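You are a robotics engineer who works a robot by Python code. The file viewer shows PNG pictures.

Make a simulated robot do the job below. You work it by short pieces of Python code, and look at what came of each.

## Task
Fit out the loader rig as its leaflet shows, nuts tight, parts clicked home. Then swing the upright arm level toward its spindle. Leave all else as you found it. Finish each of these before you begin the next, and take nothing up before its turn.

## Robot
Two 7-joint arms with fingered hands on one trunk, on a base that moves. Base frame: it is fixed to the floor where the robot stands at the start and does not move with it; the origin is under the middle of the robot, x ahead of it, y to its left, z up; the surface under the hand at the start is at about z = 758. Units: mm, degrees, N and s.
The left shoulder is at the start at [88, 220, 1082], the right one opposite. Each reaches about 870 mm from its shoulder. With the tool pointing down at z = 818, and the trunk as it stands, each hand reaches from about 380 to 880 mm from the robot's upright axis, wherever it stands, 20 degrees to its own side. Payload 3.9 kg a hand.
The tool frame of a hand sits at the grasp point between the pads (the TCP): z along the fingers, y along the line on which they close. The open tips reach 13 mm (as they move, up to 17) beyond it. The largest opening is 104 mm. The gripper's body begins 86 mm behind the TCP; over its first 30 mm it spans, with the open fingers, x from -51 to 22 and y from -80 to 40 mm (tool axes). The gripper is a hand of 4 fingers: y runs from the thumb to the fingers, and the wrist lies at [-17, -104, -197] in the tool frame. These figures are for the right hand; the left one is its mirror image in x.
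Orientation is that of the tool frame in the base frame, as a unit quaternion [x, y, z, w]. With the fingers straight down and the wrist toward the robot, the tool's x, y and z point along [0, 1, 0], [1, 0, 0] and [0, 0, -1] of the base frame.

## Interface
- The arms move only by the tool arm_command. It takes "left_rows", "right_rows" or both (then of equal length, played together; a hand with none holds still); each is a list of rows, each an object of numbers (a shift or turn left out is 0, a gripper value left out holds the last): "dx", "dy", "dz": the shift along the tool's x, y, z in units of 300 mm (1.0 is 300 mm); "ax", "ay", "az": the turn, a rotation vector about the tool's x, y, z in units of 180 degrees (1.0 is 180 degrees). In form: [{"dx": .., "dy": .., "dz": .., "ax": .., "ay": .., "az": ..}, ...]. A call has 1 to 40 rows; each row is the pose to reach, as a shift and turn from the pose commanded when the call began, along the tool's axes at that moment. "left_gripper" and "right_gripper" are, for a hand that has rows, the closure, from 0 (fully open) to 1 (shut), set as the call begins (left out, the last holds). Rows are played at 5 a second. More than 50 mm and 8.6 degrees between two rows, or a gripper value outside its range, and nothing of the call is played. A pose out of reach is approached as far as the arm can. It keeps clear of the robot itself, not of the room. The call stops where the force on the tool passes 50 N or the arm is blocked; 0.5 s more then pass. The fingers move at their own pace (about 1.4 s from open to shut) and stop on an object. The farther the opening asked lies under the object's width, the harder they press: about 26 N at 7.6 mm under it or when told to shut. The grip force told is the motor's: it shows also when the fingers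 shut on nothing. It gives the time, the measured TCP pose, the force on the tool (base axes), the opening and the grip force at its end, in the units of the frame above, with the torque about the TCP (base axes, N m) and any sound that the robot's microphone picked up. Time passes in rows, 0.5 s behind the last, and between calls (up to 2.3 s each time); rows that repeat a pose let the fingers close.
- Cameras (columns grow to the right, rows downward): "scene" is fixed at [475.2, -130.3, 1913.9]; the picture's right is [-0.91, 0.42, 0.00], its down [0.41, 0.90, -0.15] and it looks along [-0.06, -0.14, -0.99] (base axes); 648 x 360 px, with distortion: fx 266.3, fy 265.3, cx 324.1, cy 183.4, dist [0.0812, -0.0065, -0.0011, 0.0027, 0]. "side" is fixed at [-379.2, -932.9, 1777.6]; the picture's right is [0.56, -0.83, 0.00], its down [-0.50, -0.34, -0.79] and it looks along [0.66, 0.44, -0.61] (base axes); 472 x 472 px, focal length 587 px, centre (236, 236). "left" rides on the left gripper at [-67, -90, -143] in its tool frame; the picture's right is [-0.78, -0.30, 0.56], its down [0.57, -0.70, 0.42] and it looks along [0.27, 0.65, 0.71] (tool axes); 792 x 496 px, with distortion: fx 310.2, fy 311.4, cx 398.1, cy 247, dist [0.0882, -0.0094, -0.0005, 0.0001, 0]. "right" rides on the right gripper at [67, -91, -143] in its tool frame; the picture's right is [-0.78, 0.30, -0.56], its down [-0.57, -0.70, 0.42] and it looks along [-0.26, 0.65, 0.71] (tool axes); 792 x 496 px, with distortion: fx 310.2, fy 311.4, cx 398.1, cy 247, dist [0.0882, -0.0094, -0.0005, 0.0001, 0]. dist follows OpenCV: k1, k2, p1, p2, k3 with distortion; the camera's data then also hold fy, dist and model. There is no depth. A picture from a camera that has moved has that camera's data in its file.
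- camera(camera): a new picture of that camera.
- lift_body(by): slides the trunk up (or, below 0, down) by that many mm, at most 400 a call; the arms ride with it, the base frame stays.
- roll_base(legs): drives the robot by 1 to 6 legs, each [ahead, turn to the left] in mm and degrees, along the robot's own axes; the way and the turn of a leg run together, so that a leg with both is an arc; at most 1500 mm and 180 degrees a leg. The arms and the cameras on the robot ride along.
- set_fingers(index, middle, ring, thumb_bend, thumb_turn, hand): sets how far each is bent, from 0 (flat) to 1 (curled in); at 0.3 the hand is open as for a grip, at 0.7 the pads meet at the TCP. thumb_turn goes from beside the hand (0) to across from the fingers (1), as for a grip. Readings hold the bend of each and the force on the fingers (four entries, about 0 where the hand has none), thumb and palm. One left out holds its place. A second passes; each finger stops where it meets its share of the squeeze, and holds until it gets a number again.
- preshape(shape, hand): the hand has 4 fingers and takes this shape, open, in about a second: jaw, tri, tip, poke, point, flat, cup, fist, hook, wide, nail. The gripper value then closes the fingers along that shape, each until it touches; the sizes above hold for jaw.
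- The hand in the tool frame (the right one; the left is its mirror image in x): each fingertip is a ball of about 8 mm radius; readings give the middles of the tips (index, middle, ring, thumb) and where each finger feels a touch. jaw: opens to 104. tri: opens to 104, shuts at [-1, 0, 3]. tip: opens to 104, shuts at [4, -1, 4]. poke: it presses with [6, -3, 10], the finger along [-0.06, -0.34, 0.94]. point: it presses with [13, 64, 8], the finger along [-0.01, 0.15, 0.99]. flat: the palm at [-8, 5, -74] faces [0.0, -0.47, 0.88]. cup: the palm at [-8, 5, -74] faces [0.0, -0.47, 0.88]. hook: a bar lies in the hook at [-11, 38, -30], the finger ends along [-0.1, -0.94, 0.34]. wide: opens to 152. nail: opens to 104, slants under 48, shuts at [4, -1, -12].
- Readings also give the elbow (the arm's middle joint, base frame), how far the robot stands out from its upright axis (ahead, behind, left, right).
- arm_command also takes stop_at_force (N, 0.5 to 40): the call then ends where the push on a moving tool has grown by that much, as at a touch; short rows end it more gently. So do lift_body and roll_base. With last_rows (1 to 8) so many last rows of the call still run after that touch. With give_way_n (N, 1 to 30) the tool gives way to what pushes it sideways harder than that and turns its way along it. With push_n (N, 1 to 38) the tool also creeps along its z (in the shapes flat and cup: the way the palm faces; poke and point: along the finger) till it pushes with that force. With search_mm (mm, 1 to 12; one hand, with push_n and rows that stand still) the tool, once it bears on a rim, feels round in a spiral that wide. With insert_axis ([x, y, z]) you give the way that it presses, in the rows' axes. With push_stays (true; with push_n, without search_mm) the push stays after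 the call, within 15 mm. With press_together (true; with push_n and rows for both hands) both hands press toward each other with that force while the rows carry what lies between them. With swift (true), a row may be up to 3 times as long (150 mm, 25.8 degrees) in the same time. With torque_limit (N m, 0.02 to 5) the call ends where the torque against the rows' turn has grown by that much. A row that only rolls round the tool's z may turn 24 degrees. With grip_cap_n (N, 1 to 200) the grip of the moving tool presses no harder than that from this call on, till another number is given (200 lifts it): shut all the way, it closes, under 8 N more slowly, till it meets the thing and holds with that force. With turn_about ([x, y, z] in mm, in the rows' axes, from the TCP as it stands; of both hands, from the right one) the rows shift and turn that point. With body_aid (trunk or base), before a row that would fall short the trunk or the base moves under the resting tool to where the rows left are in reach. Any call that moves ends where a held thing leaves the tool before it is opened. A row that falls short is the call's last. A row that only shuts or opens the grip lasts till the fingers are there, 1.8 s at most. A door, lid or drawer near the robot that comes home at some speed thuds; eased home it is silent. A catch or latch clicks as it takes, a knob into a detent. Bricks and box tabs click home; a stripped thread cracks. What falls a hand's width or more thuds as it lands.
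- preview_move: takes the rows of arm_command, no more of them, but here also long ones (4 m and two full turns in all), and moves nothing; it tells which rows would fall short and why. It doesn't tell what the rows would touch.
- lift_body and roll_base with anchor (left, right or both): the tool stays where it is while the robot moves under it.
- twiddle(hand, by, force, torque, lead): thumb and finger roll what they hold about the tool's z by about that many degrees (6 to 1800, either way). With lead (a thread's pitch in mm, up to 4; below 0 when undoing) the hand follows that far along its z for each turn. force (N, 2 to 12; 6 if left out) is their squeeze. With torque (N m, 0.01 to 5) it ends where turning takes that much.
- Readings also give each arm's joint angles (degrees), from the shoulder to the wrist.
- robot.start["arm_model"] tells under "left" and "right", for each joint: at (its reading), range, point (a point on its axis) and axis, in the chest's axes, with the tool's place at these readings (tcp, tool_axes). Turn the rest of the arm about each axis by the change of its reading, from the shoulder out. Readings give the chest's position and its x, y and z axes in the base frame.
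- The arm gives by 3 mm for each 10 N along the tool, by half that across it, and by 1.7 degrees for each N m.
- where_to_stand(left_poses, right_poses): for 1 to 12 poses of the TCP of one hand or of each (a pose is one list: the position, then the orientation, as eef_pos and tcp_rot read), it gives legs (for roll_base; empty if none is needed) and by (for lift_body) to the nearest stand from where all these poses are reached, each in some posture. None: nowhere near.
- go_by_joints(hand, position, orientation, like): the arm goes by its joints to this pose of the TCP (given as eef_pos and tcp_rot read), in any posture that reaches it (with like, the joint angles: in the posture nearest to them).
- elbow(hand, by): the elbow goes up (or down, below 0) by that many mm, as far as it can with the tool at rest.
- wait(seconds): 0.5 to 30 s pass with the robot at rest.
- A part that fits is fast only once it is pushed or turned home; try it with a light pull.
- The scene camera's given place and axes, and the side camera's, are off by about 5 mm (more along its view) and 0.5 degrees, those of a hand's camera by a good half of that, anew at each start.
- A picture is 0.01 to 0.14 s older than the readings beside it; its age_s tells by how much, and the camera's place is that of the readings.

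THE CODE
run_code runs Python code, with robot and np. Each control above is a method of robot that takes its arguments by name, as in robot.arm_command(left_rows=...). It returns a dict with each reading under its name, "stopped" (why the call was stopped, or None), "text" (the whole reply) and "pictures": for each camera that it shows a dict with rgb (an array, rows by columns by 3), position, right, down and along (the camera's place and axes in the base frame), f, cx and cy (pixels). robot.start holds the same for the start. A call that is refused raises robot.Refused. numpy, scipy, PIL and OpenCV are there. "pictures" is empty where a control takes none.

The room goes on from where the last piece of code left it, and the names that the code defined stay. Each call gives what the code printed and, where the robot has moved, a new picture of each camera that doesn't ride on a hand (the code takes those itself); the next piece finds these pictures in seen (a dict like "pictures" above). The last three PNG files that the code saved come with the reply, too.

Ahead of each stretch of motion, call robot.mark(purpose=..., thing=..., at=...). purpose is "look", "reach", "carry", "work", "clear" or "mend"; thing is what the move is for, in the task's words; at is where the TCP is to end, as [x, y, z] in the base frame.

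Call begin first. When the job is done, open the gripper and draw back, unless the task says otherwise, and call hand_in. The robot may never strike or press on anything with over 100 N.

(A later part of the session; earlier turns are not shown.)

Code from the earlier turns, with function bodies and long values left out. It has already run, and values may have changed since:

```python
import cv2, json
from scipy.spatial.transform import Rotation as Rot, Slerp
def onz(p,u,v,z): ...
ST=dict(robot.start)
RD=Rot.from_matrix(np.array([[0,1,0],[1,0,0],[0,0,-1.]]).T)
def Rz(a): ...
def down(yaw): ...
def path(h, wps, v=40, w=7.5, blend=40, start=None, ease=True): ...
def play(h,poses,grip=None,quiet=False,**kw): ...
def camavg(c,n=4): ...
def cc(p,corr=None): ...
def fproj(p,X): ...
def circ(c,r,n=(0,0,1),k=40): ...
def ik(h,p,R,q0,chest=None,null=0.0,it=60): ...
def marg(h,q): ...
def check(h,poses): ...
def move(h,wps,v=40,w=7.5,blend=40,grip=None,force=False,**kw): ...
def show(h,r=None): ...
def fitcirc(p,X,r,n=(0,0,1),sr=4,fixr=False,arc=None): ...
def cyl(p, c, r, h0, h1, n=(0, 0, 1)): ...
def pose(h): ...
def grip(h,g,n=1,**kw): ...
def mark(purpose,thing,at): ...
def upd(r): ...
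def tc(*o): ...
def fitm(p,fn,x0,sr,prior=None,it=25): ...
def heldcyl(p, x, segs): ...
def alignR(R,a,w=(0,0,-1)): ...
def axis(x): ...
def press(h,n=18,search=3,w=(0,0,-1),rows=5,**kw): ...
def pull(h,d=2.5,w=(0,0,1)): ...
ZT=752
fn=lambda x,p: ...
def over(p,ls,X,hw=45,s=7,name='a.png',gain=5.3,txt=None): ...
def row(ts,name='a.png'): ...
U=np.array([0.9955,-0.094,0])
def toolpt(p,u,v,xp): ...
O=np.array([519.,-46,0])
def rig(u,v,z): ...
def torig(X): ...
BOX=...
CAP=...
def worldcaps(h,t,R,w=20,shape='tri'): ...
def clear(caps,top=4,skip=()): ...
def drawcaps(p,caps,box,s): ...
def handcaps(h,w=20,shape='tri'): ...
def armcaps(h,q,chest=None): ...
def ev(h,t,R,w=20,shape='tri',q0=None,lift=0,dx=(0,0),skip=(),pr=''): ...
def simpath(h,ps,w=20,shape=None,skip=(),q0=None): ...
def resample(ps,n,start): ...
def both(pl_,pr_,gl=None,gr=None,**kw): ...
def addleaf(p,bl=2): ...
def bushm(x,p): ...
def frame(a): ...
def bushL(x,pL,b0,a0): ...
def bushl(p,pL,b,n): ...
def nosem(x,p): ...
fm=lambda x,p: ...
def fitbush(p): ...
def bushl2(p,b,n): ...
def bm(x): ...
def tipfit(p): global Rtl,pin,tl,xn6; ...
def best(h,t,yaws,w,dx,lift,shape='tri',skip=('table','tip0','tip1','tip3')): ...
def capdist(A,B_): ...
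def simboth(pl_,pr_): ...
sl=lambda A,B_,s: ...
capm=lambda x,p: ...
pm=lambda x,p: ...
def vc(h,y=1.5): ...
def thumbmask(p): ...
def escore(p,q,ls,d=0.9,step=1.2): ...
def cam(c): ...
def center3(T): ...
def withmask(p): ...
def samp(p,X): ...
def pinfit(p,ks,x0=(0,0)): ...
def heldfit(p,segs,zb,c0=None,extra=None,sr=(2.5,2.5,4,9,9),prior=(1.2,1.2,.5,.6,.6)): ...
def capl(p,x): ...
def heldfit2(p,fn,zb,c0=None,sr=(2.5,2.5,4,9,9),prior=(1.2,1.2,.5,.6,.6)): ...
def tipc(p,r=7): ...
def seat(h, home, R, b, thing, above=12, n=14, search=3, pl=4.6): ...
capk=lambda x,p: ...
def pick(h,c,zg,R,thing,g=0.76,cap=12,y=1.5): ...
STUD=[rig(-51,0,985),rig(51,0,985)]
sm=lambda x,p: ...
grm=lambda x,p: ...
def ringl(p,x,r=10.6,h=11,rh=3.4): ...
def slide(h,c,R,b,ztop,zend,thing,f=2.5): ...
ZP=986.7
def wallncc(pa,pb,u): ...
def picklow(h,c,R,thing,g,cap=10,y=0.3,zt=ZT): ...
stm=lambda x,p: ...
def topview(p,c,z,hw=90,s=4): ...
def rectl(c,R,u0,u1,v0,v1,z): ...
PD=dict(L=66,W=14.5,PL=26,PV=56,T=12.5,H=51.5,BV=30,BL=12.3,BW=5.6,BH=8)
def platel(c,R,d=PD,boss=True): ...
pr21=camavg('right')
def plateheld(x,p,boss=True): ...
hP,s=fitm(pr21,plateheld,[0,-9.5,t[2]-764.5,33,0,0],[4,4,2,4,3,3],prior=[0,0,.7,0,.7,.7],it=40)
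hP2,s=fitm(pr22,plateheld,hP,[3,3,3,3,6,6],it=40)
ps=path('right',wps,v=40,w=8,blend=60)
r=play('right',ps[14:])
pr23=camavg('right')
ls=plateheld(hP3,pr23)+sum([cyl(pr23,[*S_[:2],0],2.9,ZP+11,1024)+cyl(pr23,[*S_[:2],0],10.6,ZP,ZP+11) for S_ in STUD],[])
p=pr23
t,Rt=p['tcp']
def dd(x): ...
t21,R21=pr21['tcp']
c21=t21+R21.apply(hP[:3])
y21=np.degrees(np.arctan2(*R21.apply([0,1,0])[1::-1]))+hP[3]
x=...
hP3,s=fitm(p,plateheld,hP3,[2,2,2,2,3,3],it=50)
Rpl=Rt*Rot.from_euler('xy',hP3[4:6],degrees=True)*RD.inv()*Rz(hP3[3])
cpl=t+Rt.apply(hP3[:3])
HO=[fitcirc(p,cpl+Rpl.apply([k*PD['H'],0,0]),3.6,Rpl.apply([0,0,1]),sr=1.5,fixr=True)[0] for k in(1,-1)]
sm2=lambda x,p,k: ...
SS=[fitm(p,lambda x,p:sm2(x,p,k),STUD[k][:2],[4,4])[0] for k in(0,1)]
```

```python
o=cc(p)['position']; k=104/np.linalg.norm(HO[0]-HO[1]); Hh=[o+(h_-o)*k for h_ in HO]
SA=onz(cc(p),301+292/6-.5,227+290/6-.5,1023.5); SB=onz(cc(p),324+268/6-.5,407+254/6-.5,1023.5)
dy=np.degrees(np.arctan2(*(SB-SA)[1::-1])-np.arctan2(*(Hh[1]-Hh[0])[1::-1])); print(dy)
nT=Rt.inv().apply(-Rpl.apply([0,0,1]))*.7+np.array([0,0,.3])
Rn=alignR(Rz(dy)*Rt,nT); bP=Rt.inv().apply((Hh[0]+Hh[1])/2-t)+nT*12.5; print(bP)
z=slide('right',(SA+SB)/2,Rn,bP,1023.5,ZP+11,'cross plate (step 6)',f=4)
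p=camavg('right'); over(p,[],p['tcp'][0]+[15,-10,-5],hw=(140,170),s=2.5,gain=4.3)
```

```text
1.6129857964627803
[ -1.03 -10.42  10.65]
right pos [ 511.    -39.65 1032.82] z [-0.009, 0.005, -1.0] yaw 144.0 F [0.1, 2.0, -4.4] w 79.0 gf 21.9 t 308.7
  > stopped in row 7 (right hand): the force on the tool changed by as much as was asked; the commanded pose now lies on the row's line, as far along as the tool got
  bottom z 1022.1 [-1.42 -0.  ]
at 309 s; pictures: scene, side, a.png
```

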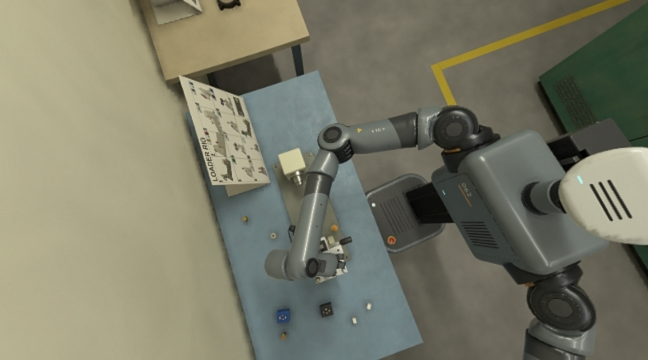

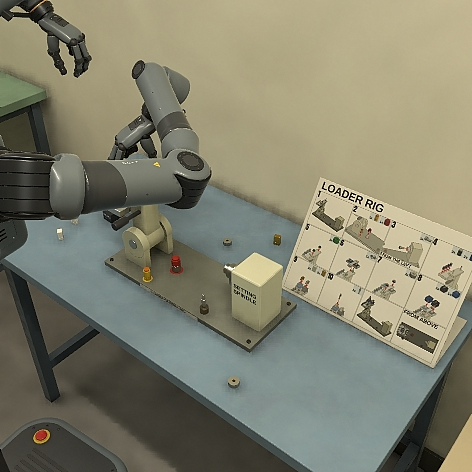

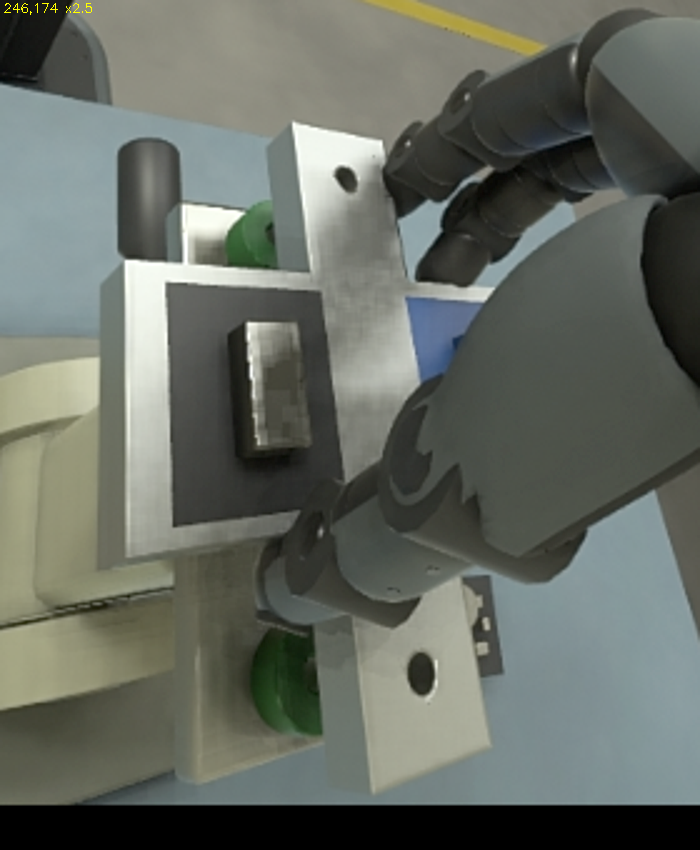

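```python
def spacerfit(p,k,c):
    # green pixels' outer edge only
    t,Rt=p['tcp']; m=np.zeros(p['rgb'].shape[:2],np.uint8); ls=plateheld(p['hp'],p,False)[0]
    for dz in(0,-12.5): cv2.fillPoly(m,[np.round(fproj(cc(p),ls+[0,0,dz])).astype(np.int32)],1)
    q=dict(p); q['mask']=np.maximum(p['mask'],cv2.dilate(m,np.ones((3,3))).astype(np.float32))
    return fitm(q,lambda x,p:cyl(p,[x[0],x[1],0],10.6,ZP,ZP+11),c[:2],[3.5,3.5])
pr23['hp']=hP3
p['hp'],s=fitm(p,plateheld,hP3,[2,2,2,2,3,3],it=50); print(p['hp'],hP3)
G0=[spacerfit(pr23,k,c)[0] for k,c in((0,SA),(1,SB))]; G1=[spacerfit(p,k,c)[0] for k,c in((0,SA),(1,SB))]; print('before',G0,'now',G1)
t,Rt=p['tcp']; Rpl=Rt*Rot.from_euler('xy',p['hp'][4:6],degrees=True)*RD.inv()*Rz(p['hp'][3]); cpl=t+Rt.apply(p['hp'][:3])
HO=[fitcirc(p,cpl+Rpl.apply([k*52,0,0]),3.5,Rpl.apply([0,0,1]),sr=1.5,fixr=True)[0] for k in(1,-1)]; o=cc(p)['position']; k=104/np.linalg.norm(HO[0]-HO[1]); Hh=[o+(h_-o)*k for h_ in HO]
for h_,S_,a,b_ in zip(Hh,(SA,SB),G0,G1): print('hole - stud',(h_-S_)[:2]-(b_-a),h_[2])
row([over(q,cyl(q,[*G[k],0],10.6,ZP,ZP+11),np.r_[G[k],995],hw=28,s=5,name=None,gain=4.6) for q,G in((pr23,G0),(p,G1)) for k in(0,1)])
```

```text
[ -1.29 -10.25  -1.2   30.88   0.87  -0.27] [ -1.29 -10.32  -1.19  31.62   1.21  -0.27]
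before [array([468.29, -39.92]), array([572.62, -49.52])] now [array([467.33, -41.5 ]), array([571.23, -50.11])]
hole - stud [-0.49  1.28] 1034.333902360936
hole - stud [-0.04  0.37] 1034.9196666319215
at 309 s; pictures: a.png
```

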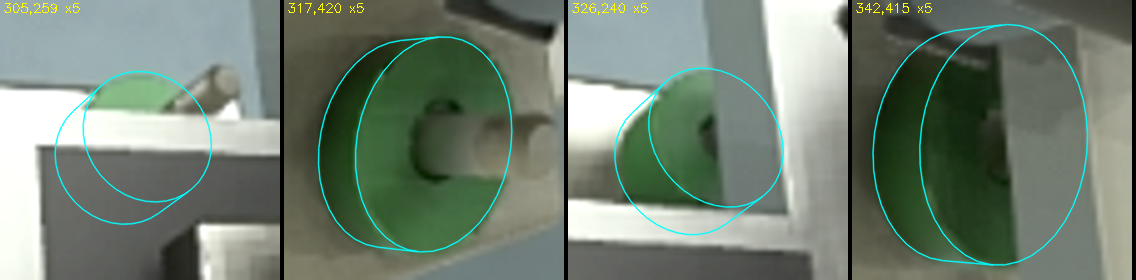

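```python
t,R=pose('right'); d=t[2]-10.6-(ZP+11); print(d)
r=play('right',[(t+[0,.5,-k],R) for k in [1,2.5,4.5,7,10,13,17,21,d-1,d+1,d+2.5]],stop_at_force=6); t,R=pose('right'); print(t+R.apply(bP),ST['right_moment'])
p=camavg('right'); over(p,[],p['tcp'][0]+[15,-10,-5],hw=(140,170),s=2.2,gain=4.3)
```

```text
24.52411837872421
right pos [ 509.67  -39.84 1010.46] z [-0.011, 0.009, -1.0] yaw 143.8 F [0.1, 3.7, -1.5] w 78.0 gf 21.4 t 311.5
  > stopped in row 11 (right hand): the force on the tool changed by as much as was asked; the commanded pose now lies on the row's line, as far along as the tool got
[518.57 -45.07 999.67] [0.07, 0.03, -0.12]
at 312 s; pictures: scene, side, a.png
```

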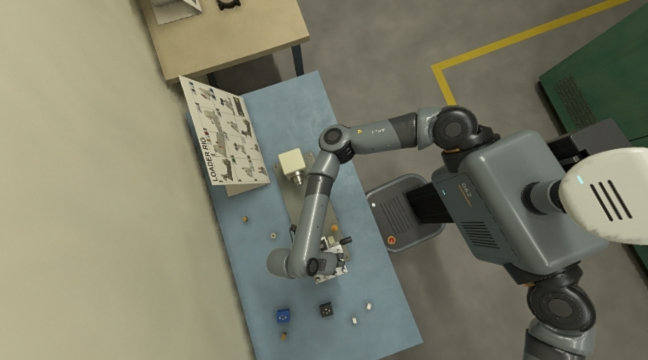

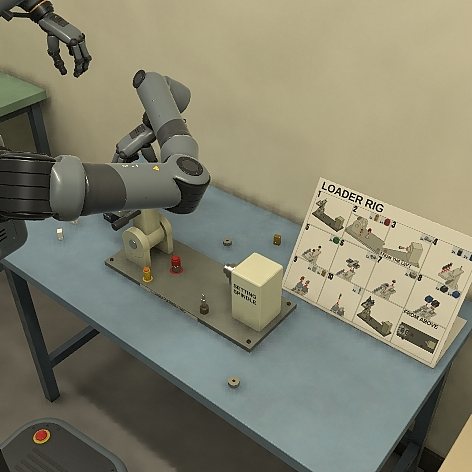

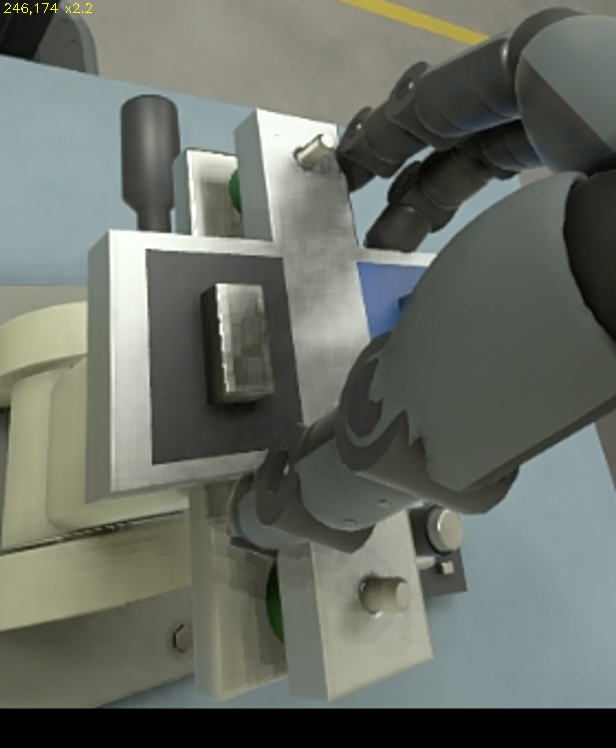

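```python
t,R=pose('right'); mark('clear','cross plate (step 6)',t+[0,0,55])
grip('right',0.0)
move('right',[(t+[0,0,55],R)],v=25)
p=camavg('right'); p24=p
def platew(x,p): return platel(np.array(x[:3]),Rz(x[3])*Rot.from_euler('xy',x[4:6],degrees=True))
xw,s=fitm(p,platew,[519.5,-45.5,1010.5,174.8,0,0],[3,3,3,2,3,3],it=50); print(xw,s)
over(p,platew(xw,p),xw[:3],hw=(110,140),s=3,gain=4.3)
```

```text
right pos [ 509.98  -40.4  1010.17] z [-0.006, 0.004, -1.0] yaw 144.0 F [0.2, 1.1, -0.1] w 94.8 gf 0.1 t 316.7
  tips [[12.0, 58.6, 3.7], [-11.2, 60.0, 4.7], [-29.3, -7.0, -54.4], [-0.4, -60.1, 0.7]] ff [0.0, 0.1, 0.0, 0.0, 0.0, 0.0]
right pos [ 511.03  -39.68 1064.62] z [-0.014, 0.01, -1.0] yaw 143.9 F [-1.0, -0.4, -0.3] w 94.8 gf 0.1 t 320.7
  q [64.0, 37.0, -45.0, 88.0, 110.0, -104.0, -78.0]
[ 519.91  -44.75 1011.25  174.77   -1.18    0.75] 12.3837981667478
at 324 s; pictures: scene, side, a.png
```

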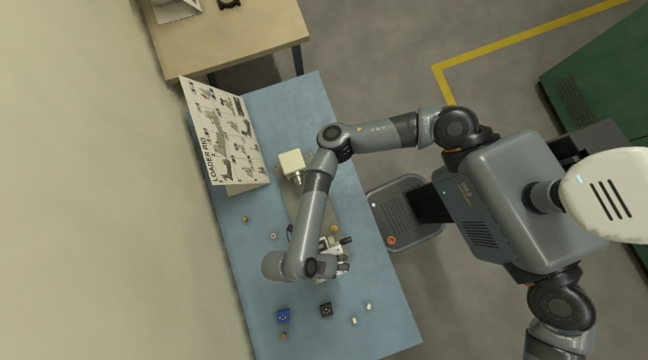

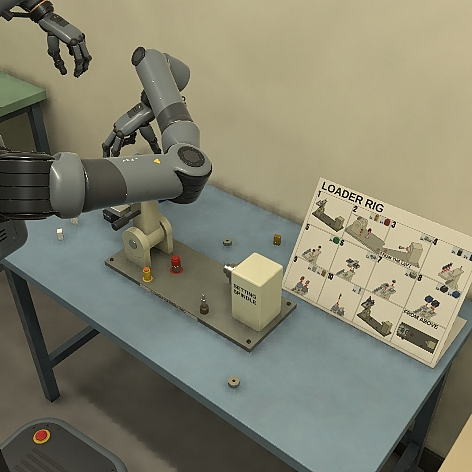

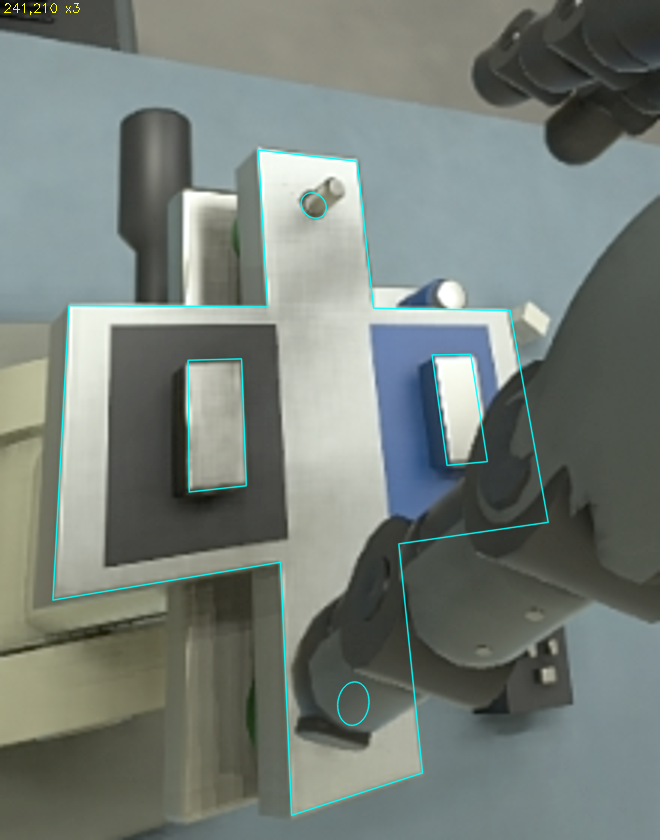

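```python
cPl=np.array([519.6,-45.1,1010.8]); O[:2]=cPl[:2]
BOX['bar']=(-66,66,-14,14,998,1011);BOX['pads']=(-26,26,-56,56,998,1011);BOX['boss']=(-12.5,12.5,-35,35,1011,1019)
STUD=[rig(-52,0,1011),rig(52,0,1011)]; CAP['stud1']=(STUD[0],STUD[0]+[0,0,10],3);CAP['stud2']=(STUD[1],STUD[1]+[0,0,10],3)
mark('reach','nut (step 7)',[690,-184,800])
r=upd(robot.preshape(shape='tip',hand='right'))
t,R=pose('right'); Rn=down(30)
wps=[((600,-190,1075),down(75)),((680,-195,900),Rn),((688,-185,800),Rn)]
simpath('right',path('right',wps,v=42,w=8,blend=60),40)
move('right',wps,v=42,w=8,blend=60,grip=0.58)
print(clear(armcaps('right',ST['right_joint angles'])),ST['right_fingertips'])
p=camavg('right')
nutm=lambda x,p: cyl(p,[x[0],x[1],ZT],x[2],0,x[3])+[circ([x[0],x[1],ZT+x[3]],3.1)]
xN,s=fitm(p,nutm,[689.7,-183.6,12.5,12.5],[4,4,1,2]); print(xN,s)
over(p,nutm(xN,p),[*xN[:2],760],hw=40,s=6)
```

```text
sim right 18 rows [(35, 'tip3', 'boss', 0), (36, 'tip0', 'boss', 1), (36, 'tip0', 'stud1', 0)] margin 16 [45, 39, -62, 66, 60, -33, 6]
right pos [ 687.48 -187.75  800.66] z [-0.002, -0.007, -1.0] yaw 30.1 F [-0.6, -0.7, 0.1] w 40.7 gf 0.2 t 333.2
  q [42.0, 37.0, -55.0, 66.0, 57.0, -37.0, 3.0]
[('wrist', 'pads', 65), ('fore', 'pads', 70), ('wrist', 'top', 89), ('wrist', 'boss', 90)] [[9.7, 27.6, 4.5], [-10.9, -3.0, -46.0], [-29.3, -7.0, -54.4], [0.1, -31.0, 3.4]]
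[ 690.54 -184.47   12.46   11.23] 13.042539396488017
at 333 s; pictures: scene, side, a.png
```

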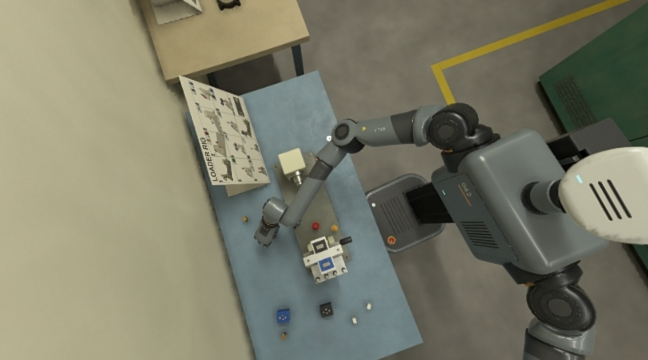

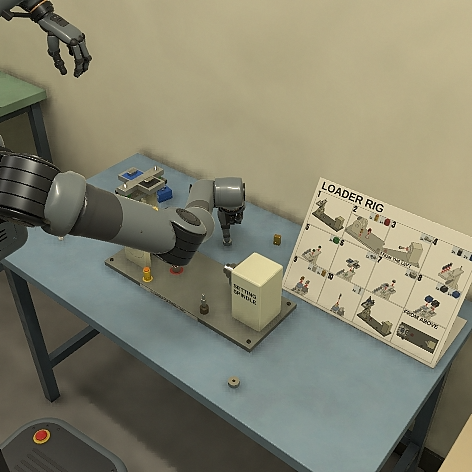

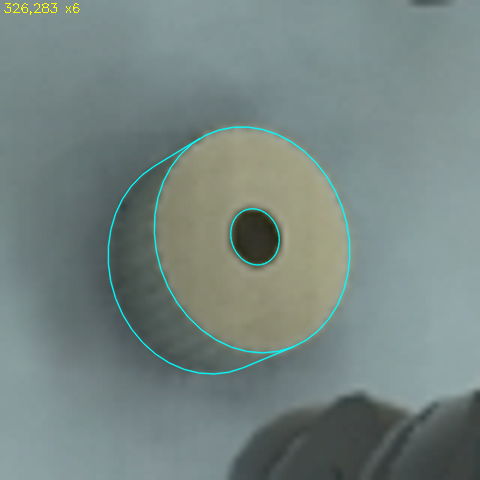

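```python
def vc(h,y=1.5):
    s=1 if h=='right' else -1
    return np.array([3.9*s,-1.0,3.7]) if ST[h+'_shape']=='tip' else np.array([-1.5*s,y,3.7])
picklow('right',xN,down(30),'nut (step 7)',0.64,cap=10)
grip('right',1.0,n=2)
nutl=lambda p,x: ringl(p,x,12.5,11.5,3.1)
p=camavg('right'); c0=p['tips'][[0,3],:2].mean(0)+[0,.4]
hN=heldfit2(p,nutl,12.3,c0=c0,sr=(2.5,2.5,2,7,7),prior=(.7,1,.8,.6,.6))
tr,Rtr=pose('right'); Rr=down(80)
tg=np.r_[STUD[1][:2],1023.5+24]-Rr.apply(hN[:3])
wps=[(tr+[0,0,40],Rtr),((660,-170,1040),down(50)),(tg+[15,-20,10],Rr),(tg,Rr)]
simpath('right',path('right',wps,v=40,blend=30),22,skip=('table',))
mark('carry','nut (step 7)',tg)
move('right',wps,v=40,blend=30)
p=camavg('right'); print(p['tips'],ST['right_finger forces'])
hN=heldfit2(p,nutl,12.3,c0=p['tips'][[0,3],:2].mean(0)+[0,.4],sr=(2.5,2.5,2,12,12),prior=(.7,1,.8,.4,.4))
xw,s=fitm(p,lambda x,p:platew([*x,0,0],p),[*cPl,174.8],[3,3,2,1.5]); print(xw,s)
stm=lambda x,p: cyl(p,[x[0],x[1],0],2.8,xw[2],x[2])
xs,s=fitm(p,stm,[*STUD[1][:2],1023.5],[3,3,2.5]); print(xs,s,xw[:2]+52*U[:2])
over(p,nutl(p,hN)+stm(xs,p)+platew([*xw,0,0],p),p['tcp'][0]+[0,0,-25],hw=(75,60),s=6,gain=4.5)
```

```text
right pos [ 694.31 -186.25  763.61] z [0.003, 0.003, -1.0] yaw 29.7 F [0.2, -0.5, 2.0] w 34.3 gf 0.0 t 336.2
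  > stopped in row 11 (right hand): the force on the tool changed by as much as was asked; the commanded pose now lies on the row's line, as far along as the tool got
right pos [ 693.5  -184.7   763.16] z [0.002, 0.003, -1.0] yaw 29.6 F [-0.8, 0.4, 2.7] w 20.9 gf 10.2 t 337.2
  tips [[7.9, 16.2, 4.3], [-10.3, -3.1, -47.1], [-30.1, -6.8, -55.5], [-0.3, -17.8, 3.3]] ff [5.3, 0.1, 0.0, 0.1, 7.5, 0.1]
  touch [[5.2, 11.7, 4.0], None, None, [2.1, -14.9, 6.0]]
right pos [ 693.16 -184.92  762.83] z [0.002, 0.003, -1.0] yaw 29.6 F [-0.4, 0.2, 0.9] w 20.9 gf 9.9 t 338.1
  tips [[7.9, 16.2, 4.3], [-12.0, -3.2, -55.7], [-30.3, -7.1, -63.4], [-0.6, -18.9, 1.6]] ff [9.9, 0.0, 0.1, 0.0, 10.1, 0.0]
held: prior [ 3.65 -0.95] centre [ 2.57 -0.82] bottom [ 2.6  -0.95 12.08] tilt [ 0.18 -0.9 ] 9.2
sim right 13 rows [(28, 'tip3', 'stud2', 12), (29, 'tip0', 'stud2', 12), (44, 'tip0', 'bar', 10)] margin 42 [57, 50, -47, 102, 91, -69, -25]
right pos [ 574.18  -51.17 1060.54] z [-0.003, -0.0, -1.0] yaw 80.1 F [-0.9, 0.2, -1.2] w 20.5 gf 10.5 t 341.2
  q [56.0, 49.0, -45.0, 102.0, 90.0, -70.0, -25.0]
[[  7.9  16.2   4.3]
 [-10.6  -1.8 -57.1]
 [-29.8  -5.4 -63.4]
 [ -1.2 -19.5   2.8]] [9.1, 0.1, 0.0, 0.1, 9.0, 0.1]
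held: prior [ 3.35 -1.25] centre [ 2.6  -0.56] bottom [ 2.58 -0.54 12.15] tilt [-0.07  0.19] 11.9
[ 519.36  -46.81 1012.89  175.2 ] 13.725715346724972
[ 570.03  -51.76 1025.2 ] 11.707532269735761 [571.13 -51.69]
at 341 s; pictures: scene, side, a.png
```

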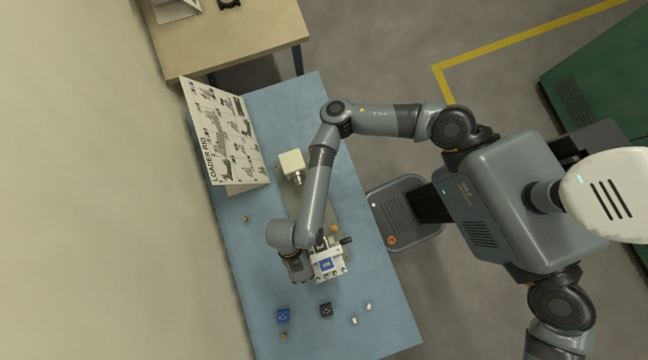

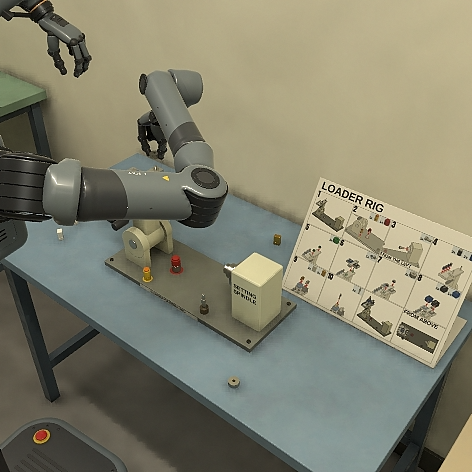

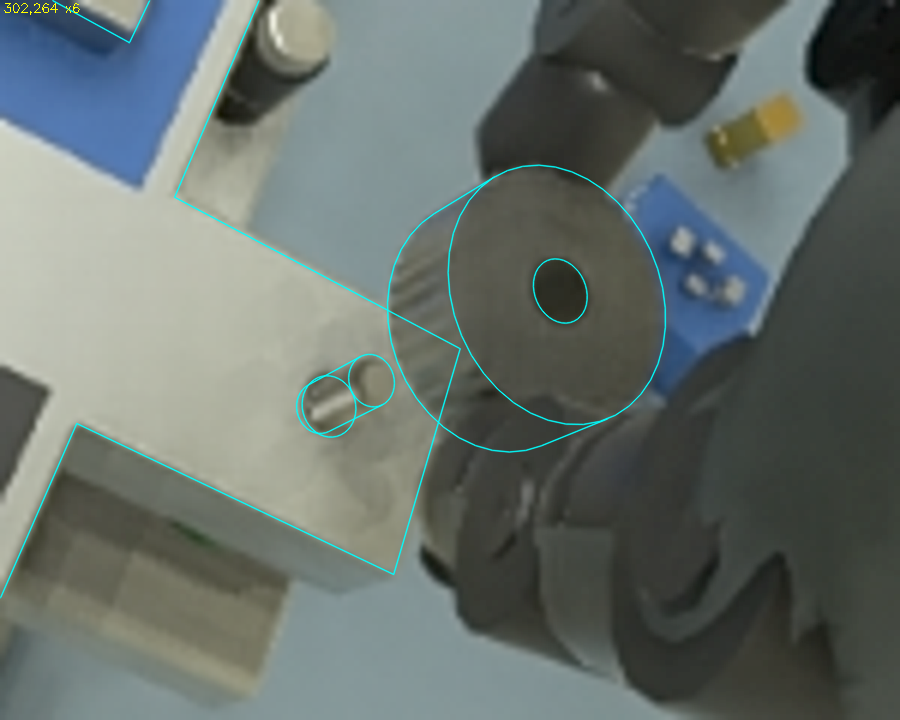

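```python
import inspect
from PIL import Image
p=camavg('right')
Image.fromarray(p['rgb'].astype(np.uint8)).save('a.png')
print(ST['text'])
```

```text
taken
at 341 s; pictures: a.png
```

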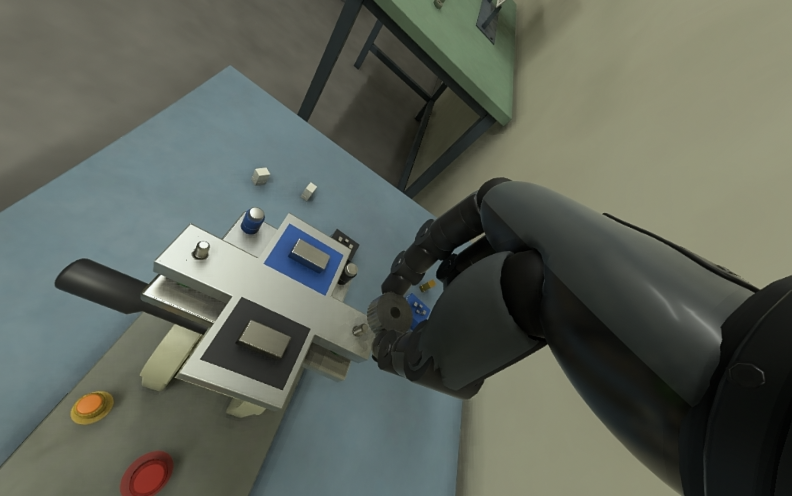

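```python
over(p,nutl(p,hN)+stm(xs,p),np.r_[xs[:2],1030],hw=50,s=8)
```

```text
at 341 s; pictures: a.png
```

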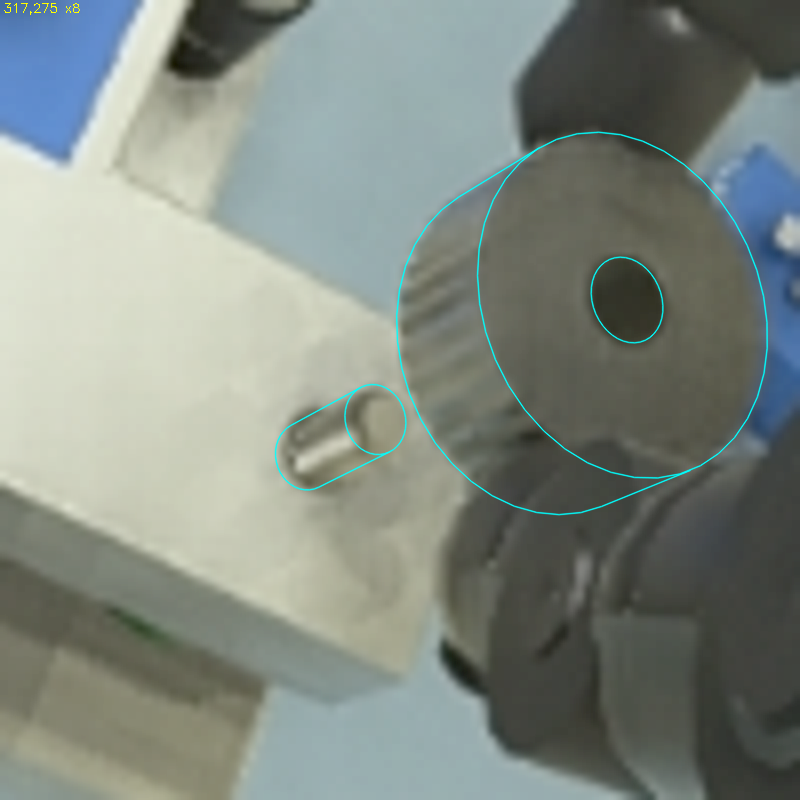

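```python
cF=np.array([570.5,-51.5,1024.3])
R=p['tcp'][1]
z=slide('right',cF,down(80),hN[:3],1024.3,1019,'first knurled nut',f=2.5)
p=camavg('right')
over(p,nutl(p,hN),np.r_[xs[:2],1025],hw=50,s=8)
```

```text
right pos [ 573.14  -51.08 1035.61] z [0.002, -0.001, -1.0] yaw 80.0 F [-0.2, 0.3, -0.5] w 20.3 gf 10.3 t 343.4
  > stopped in row 7 (right hand): the force on the tool changed by as much as was asked; the commanded pose now lies on the row's line, as far along as the tool got
  bottom z 1023.4 [0.03 0.32]
at 343 s; pictures: scene, side, a.png
```

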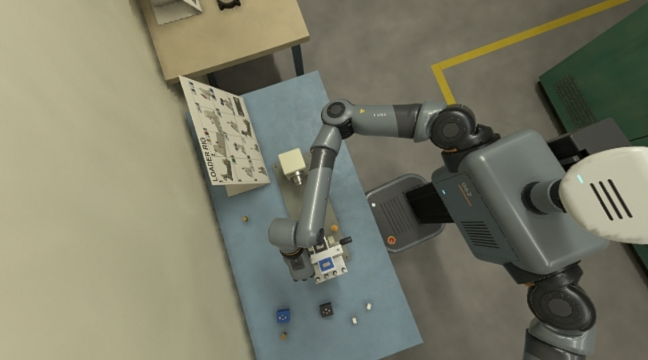

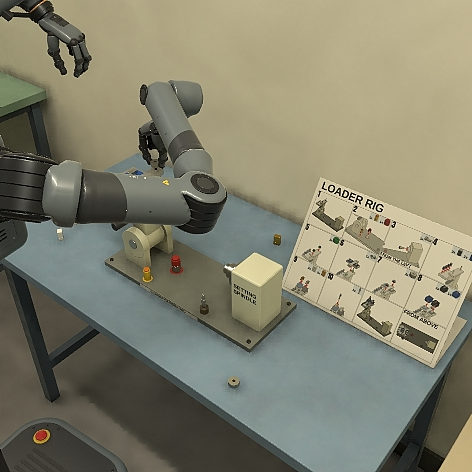

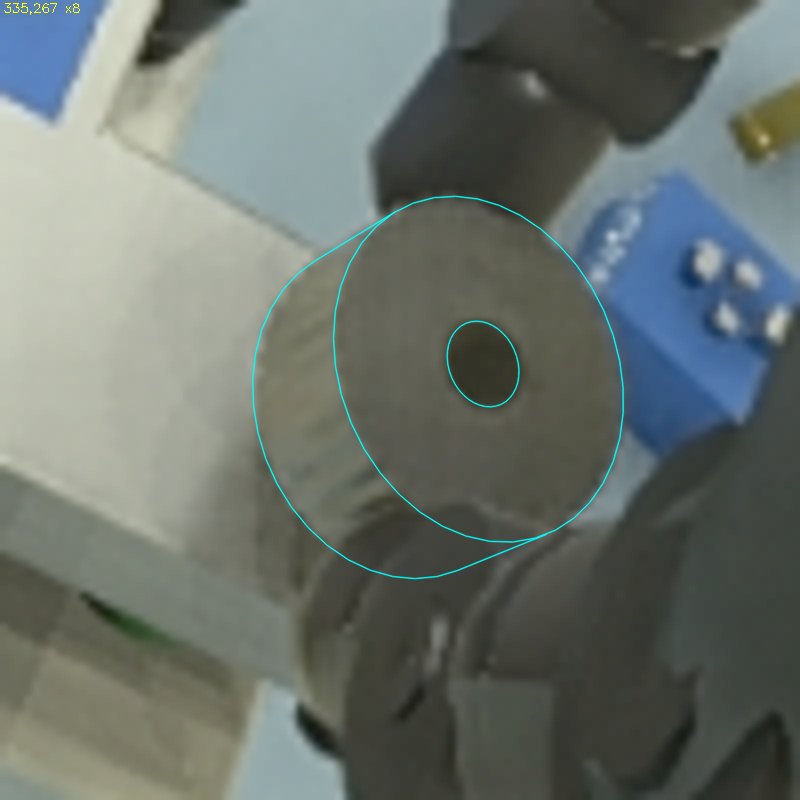

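```python
print(ST["right joints allow a turn about the tool's z of"],ST['right_joint angles'],ST['right_finger forces'],ST['right_fingertips'],ST.get('right_touch'))
xw2,s=fitm(p,platew,xw,[3,3,3,2,1,1],prior=[.3,.3,.3,.5,1,1]); print(xw,xw2,s)
over(p,platew(xw2,p)+nutl(p,hN),np.r_[530,-45,1012],hw=(150,120),s=3.3)
```

```text
[180.0, -150.0] [53.7, 48.6, -45.9, 102.0, 88.0, -68.4, -25.8] [9.3, 0.0, 0.1, 0.0, 9.5, 0.1] [[7.9, 16.2, 4.3], [-10.6, -1.8, -57.1], [-29.8, -5.4, -63.4], [-1.2, -19.5, 2.8]] [[6.3, 11.0, 4.2], None, None, [1.3, -13.2, 3.0]]
Traceback (most recent call last):
  File "code128", line 2, in <module>
    xw2,s=fitm(p,platew,xw,[3,3,3,2,1,1],prior=[.3,.3,.3,.5,1,1]); print(xw,xw2,s)
          ~~~~^^^^^^^^^^^^^^^^^^^^^^^^^^^^^^^^^^^^^^^^^^^^^^^^^^^
  File "code28", line 21, in fitm
    o=differential_evolution(lambda z:f(z,1.2),[(-1,1)]*len(x0),seed=0,maxiter=it,popsize=8,tol=1e-3,polish=False)
RuntimeError: The map-like callable must be of the form f(func, iterable), returning a sequence of numbers the same length as 'iterable'
at 343 s; pictures: none, as the robot has not moved
```

```python
print(xw)
f4=lambda x,p: platew(np.r_[x,0,0],p)
xw2,s=fitm(p,f4,xw[:4],[3,3,3,2],prior=[.3,.3,.3,.5]); print(xw2,s, xw2[:3]+Rz(xw2[3]).apply([52,0,0]))
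t,Rt=p['tcp']; print('nut bottom',t+Rt.apply(hN[:3]))
over(p,f4(xw2,p)+nutl(p,hN),np.r_[530,-45,1012],hw=(150,120),s=3.3)
```

```text
[ 519.36  -46.81 1012.89  175.2 ]
[ 518.78  -46.16 1012.48  174.97] 12.477041097053274 [ 466.98  -41.6  1012.48]
nut bottom [ 570.53  -51.18 1023.45]
at 343 s; pictures: a.png
```

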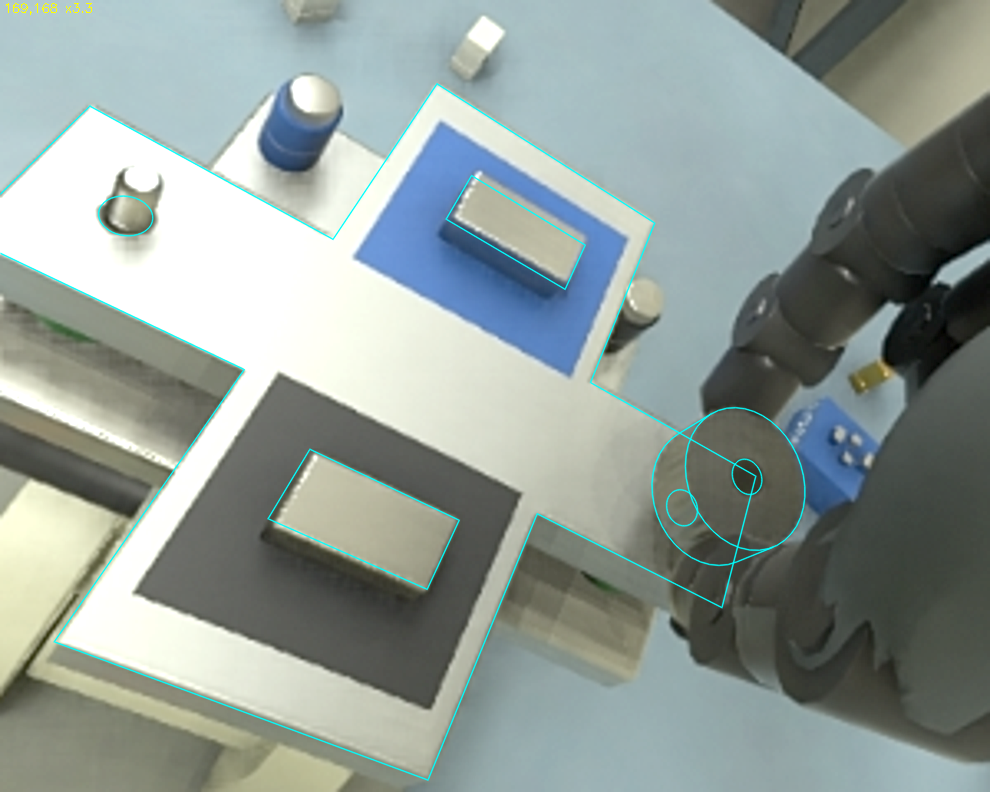

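```python
t,_=pose('right')
mark('work','first knurled nut',t+[0,0,-10])
r=press('right',4,0,rows=3)
t,Rt=pose('right'); print('nut bottom',t+Rt.apply(hN[:3]), ST['right_force'],ST['right_moment'])
p=camavg('right'); h2=heldfit2(p,nutl,12.15,c0=hN[:2]); print(p['tcp'][0]+p['tcp'][1].apply(h2[:3]))
over(p,nutl(p,h2),np.r_[xs[:2],1025],hw=50,s=8)
```

```text
right pos [ 572.78  -50.84 1034.34] z [0.006, -0.001, -1.0] yaw 80.1 F [-1.0, -1.6, 4.5] w 20.3 gf 10.2 t 344.2
  moved [-0.36  0.24 -1.27] ff [9.5, 0.0, 0.1, 0.1, 9.8, 0.0] meanF [-0.31, -0.11, 2.14]
nut bottom [ 570.21  -50.93 1022.17] [-1.0, -1.6, 4.5] [0.0, 0.01, -0.01]
held: prior [ 2.58 -0.54] centre [ 2.44 -0.2 ] bottom [ 2.54 -0.   12.03] tilt [0.68 1.38] 12.0
[ 570.35  -50.41 1022.29]
at 344 s; pictures: scene, side, a.png
```

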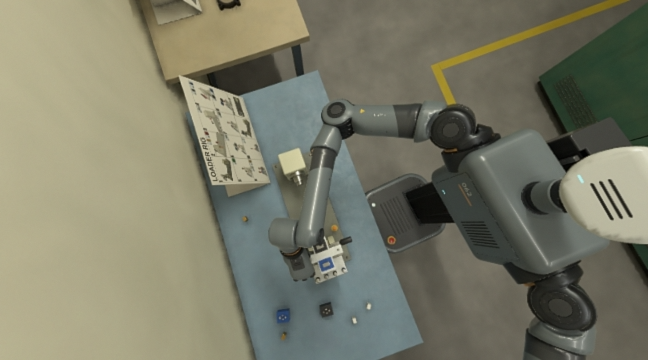

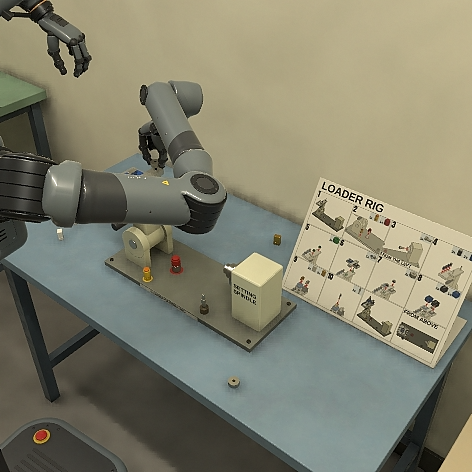

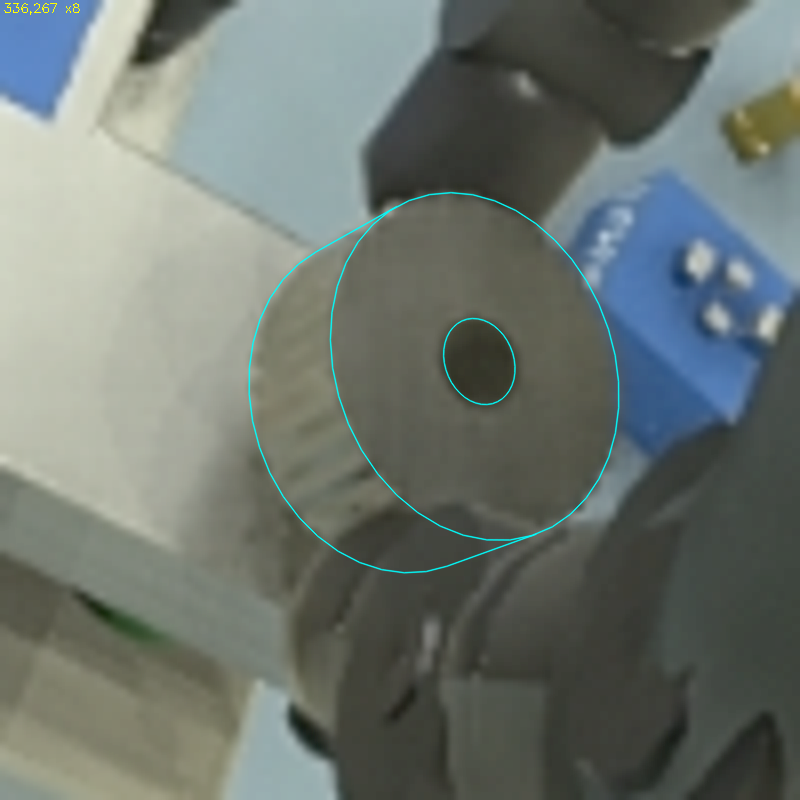

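```python
r=upd(robot.twiddle(hand='right',by=360,lead=2.0,torque=0.15)); show('right',r)
print(ST['right_fingertips'],ST['right_finger forces'])
p=camavg('right')
nw=lambda x,p: cyl(p,[x[0],x[1],x[2]],12.5,0,11.5)+[circ([x[0],x[1],x[2]+11.5],3.1)]
xn,s=fitm(p,nw,[570.4,-50.7,1020],[1.5,1.5,5],prior=[1.5,1.5,.1]); print(xn,s)
over(p,nw(xn,p),np.r_[xs[:2],1025],hw=50,s=8)
```

```text
right pos [ 570.46  -49.58 1025.75] z [-0.007, 0.003, -1.0] yaw 80.8 F [-0.3, -0.5, -0.2] w 30.7 gf 0.2 t 384.1
  > fingers rolled: 360.0
  > strokes: 6
[[9.0, 22.1, 3.0], [-10.3, -3.5, -45.7], [-29.5, -7.2, -55.2], [-0.1, -24.6, 3.9]] [0.0, 0.0, 0.0, 0.0, 0.0, 0.0]
[ 571.18  -51.27 1017.69] 10.893924935012326
at 384 s; pictures: scene, side, a.png
```

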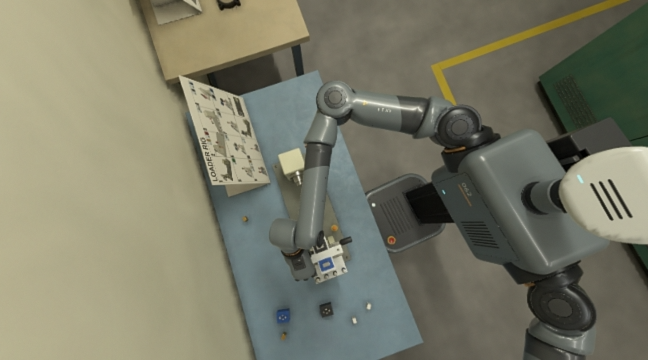

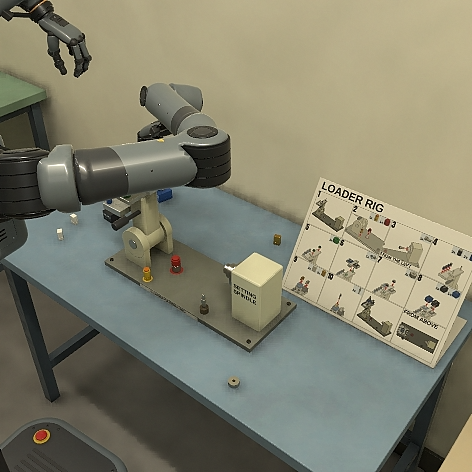

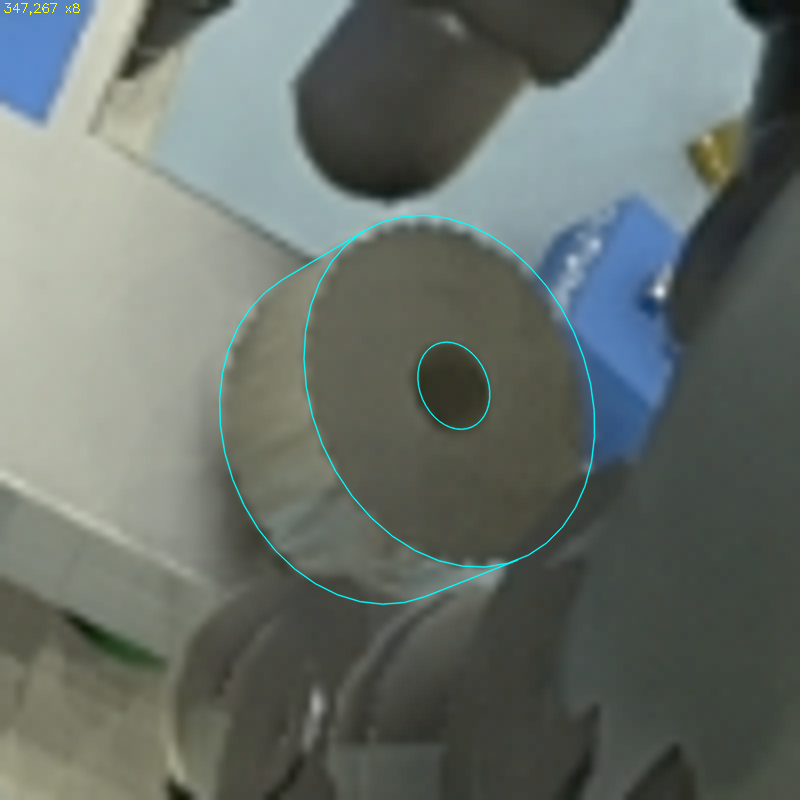

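```python
print(r['text'])
xw2,s=fitm(p,f4,xw[:4],[3,3,3,2],prior=[.3,.3,.3,.5]); print(xw2,s, xw2[:3]-Rz(xw2[3]).apply([52,0,0]))
over(p,f4(xw2,p)+nw(xn,p),np.r_[530,-45,1012],hw=(150,120),s=3.3)
```

```text
clock: 384.1
left_eef_pos: [591.7, 229.2, 1203.1]
left_tcp_rot: [0.985, 0.173, -0.002, 0.0]
left_force: [-0.1, -0.1, 1.1]
left_mean force: [0.15, -0.11, -0.09]
left_moment: [0.01, 0.0, -0.04]
left_gripper_width: 20.9
left_grip_force: 0.0
left_shape: tri
left_bend: [0.61, 0.61, 0.95, 0.62, 1.0]
left_finger forces: [0.1, 0.0, 0.1, 0.0, 0.0, 0.0]
left_fingertips: [[-7.8, 18.9, 3.6], [11.4, 19.5, 3.4], [30.0, -6.7, -54.0], [-0.6, -19.3, 2.7]]
left_joint angles: [56.6, 65.0, -24.5, 95.3, 104.0, -87.7, -29.1]
left_elbow: [269.2, 444.0, 1251.9]
right_eef_pos: [571.0, -48.5, 1025.0]
right_tcp_rot: [0.081, 0.997, 0.001, -0.004]
right_force: [-0.3, -0.5, -0.2]
right_mean force: [-0.35, -0.07, 0.1]
right_moment: [-0.01, 0.01, -0.02]
right_gripper_width: 30.7
right_grip_force: 0.2
right_shape: tip
right_bend: [0.59, 0.93, 0.95, 0.58, 1.0]
right_finger forces: [0.0, 0.0, 0.0, 0.0, 0.0, 0.0]
right_fingertips: [[9.0, 22.1, 3.0], [-10.3, -3.5, -45.7], [-29.5, -7.2, -55.2], [-0.1, -24.6, 3.9]]
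right_joint angles: [73.5, 58.3, -72.4, 102.0, 105.9, -50.7, -29.3]
right_elbow: [321.2, -393.7, 1276.1]
trunk travel left (down, up): [-720.0, 220.0]
robot x, y, heading: [2.7, 0.8, 0.1]
stands out: [648.0, 235.0, 522.0, 466.0]
chest position: [0.6, -0.1, 1268.2]
chest axes: [[1.0, 0.0027, -0.0002], [-0.0027, 1.0, -0.0001], [0.0002, 0.0001, 1.0]]
stops so far: 1
fingers rolled: 360.0
strokes: 6
[ 519.15  -46.99 1011.3   175.19] 12.280046842604902 [ 570.97  -51.35 1011.3 ]
at 384 s; pictures: a.png
```

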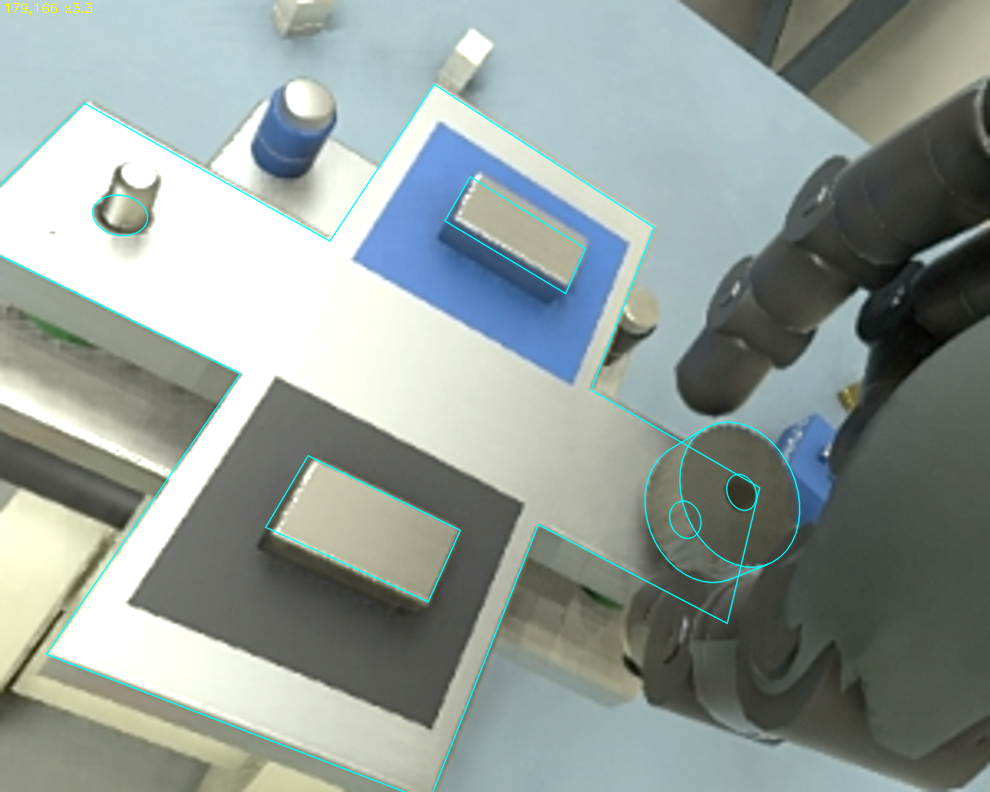

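```python
cF=np.array([571.0,-51.3])
bN=np.array([3.3,-1.2,3.6])
def np_(c,z,yaw,b=bN): 
    R=down(yaw); return (np.r_[c[:2],z]-R.apply(b),R)
q=np.array(ST['right_joint angles'])
for yaw in range(170,-70,-20):
    t,R=np_(cF,1022,yaw)
    ch=np.array(ST['chest position'])
    qq,e,ps=ik('right',t,R,q,ch,null=0,it=60); print(yaw,np.round(qq),round(e,1),marg('right',qq).min().round())
```

```text
170 [  82.   25.  -68.   55.  115. -110. -119.] 0.0 5.0
150 [  79.   31.  -66.   63.  119.  -99. -101.] 0.0 16.0
130 [ 76.  39. -66.  73. 120. -86. -84.] 0.0 29.0
110 [ 74.  47. -67.  84. 118. -72. -65.] 0.0 43.0
90 [ 73.  55. -70.  96. 112. -57. -42.] 0.0 48.0
70 [ 75.  61. -77. 107.  96. -44. -13.] 0.0 37.0
50 [ 76.  64. -83. 115.  72. -41.  25.] 0.0 29.0
30 [ 74.  63. -83. 118.  52. -50.  56.] 0.0 26.0
10 [ 72.  59. -81. 119.  44. -65.  79.] 0.0 25.0
-10 [ 72.  52. -80. 118.  42. -82.  97.] 0.0 26.0
-30 [ 72.  45. -78. 113.  45. -97. 113.] 0.0 18.0
-50 [  71.   37.  -75.  106.   49. -110.  128.] 0.0 5.0
at 384 s; pictures: none, as the robot has not moved
```

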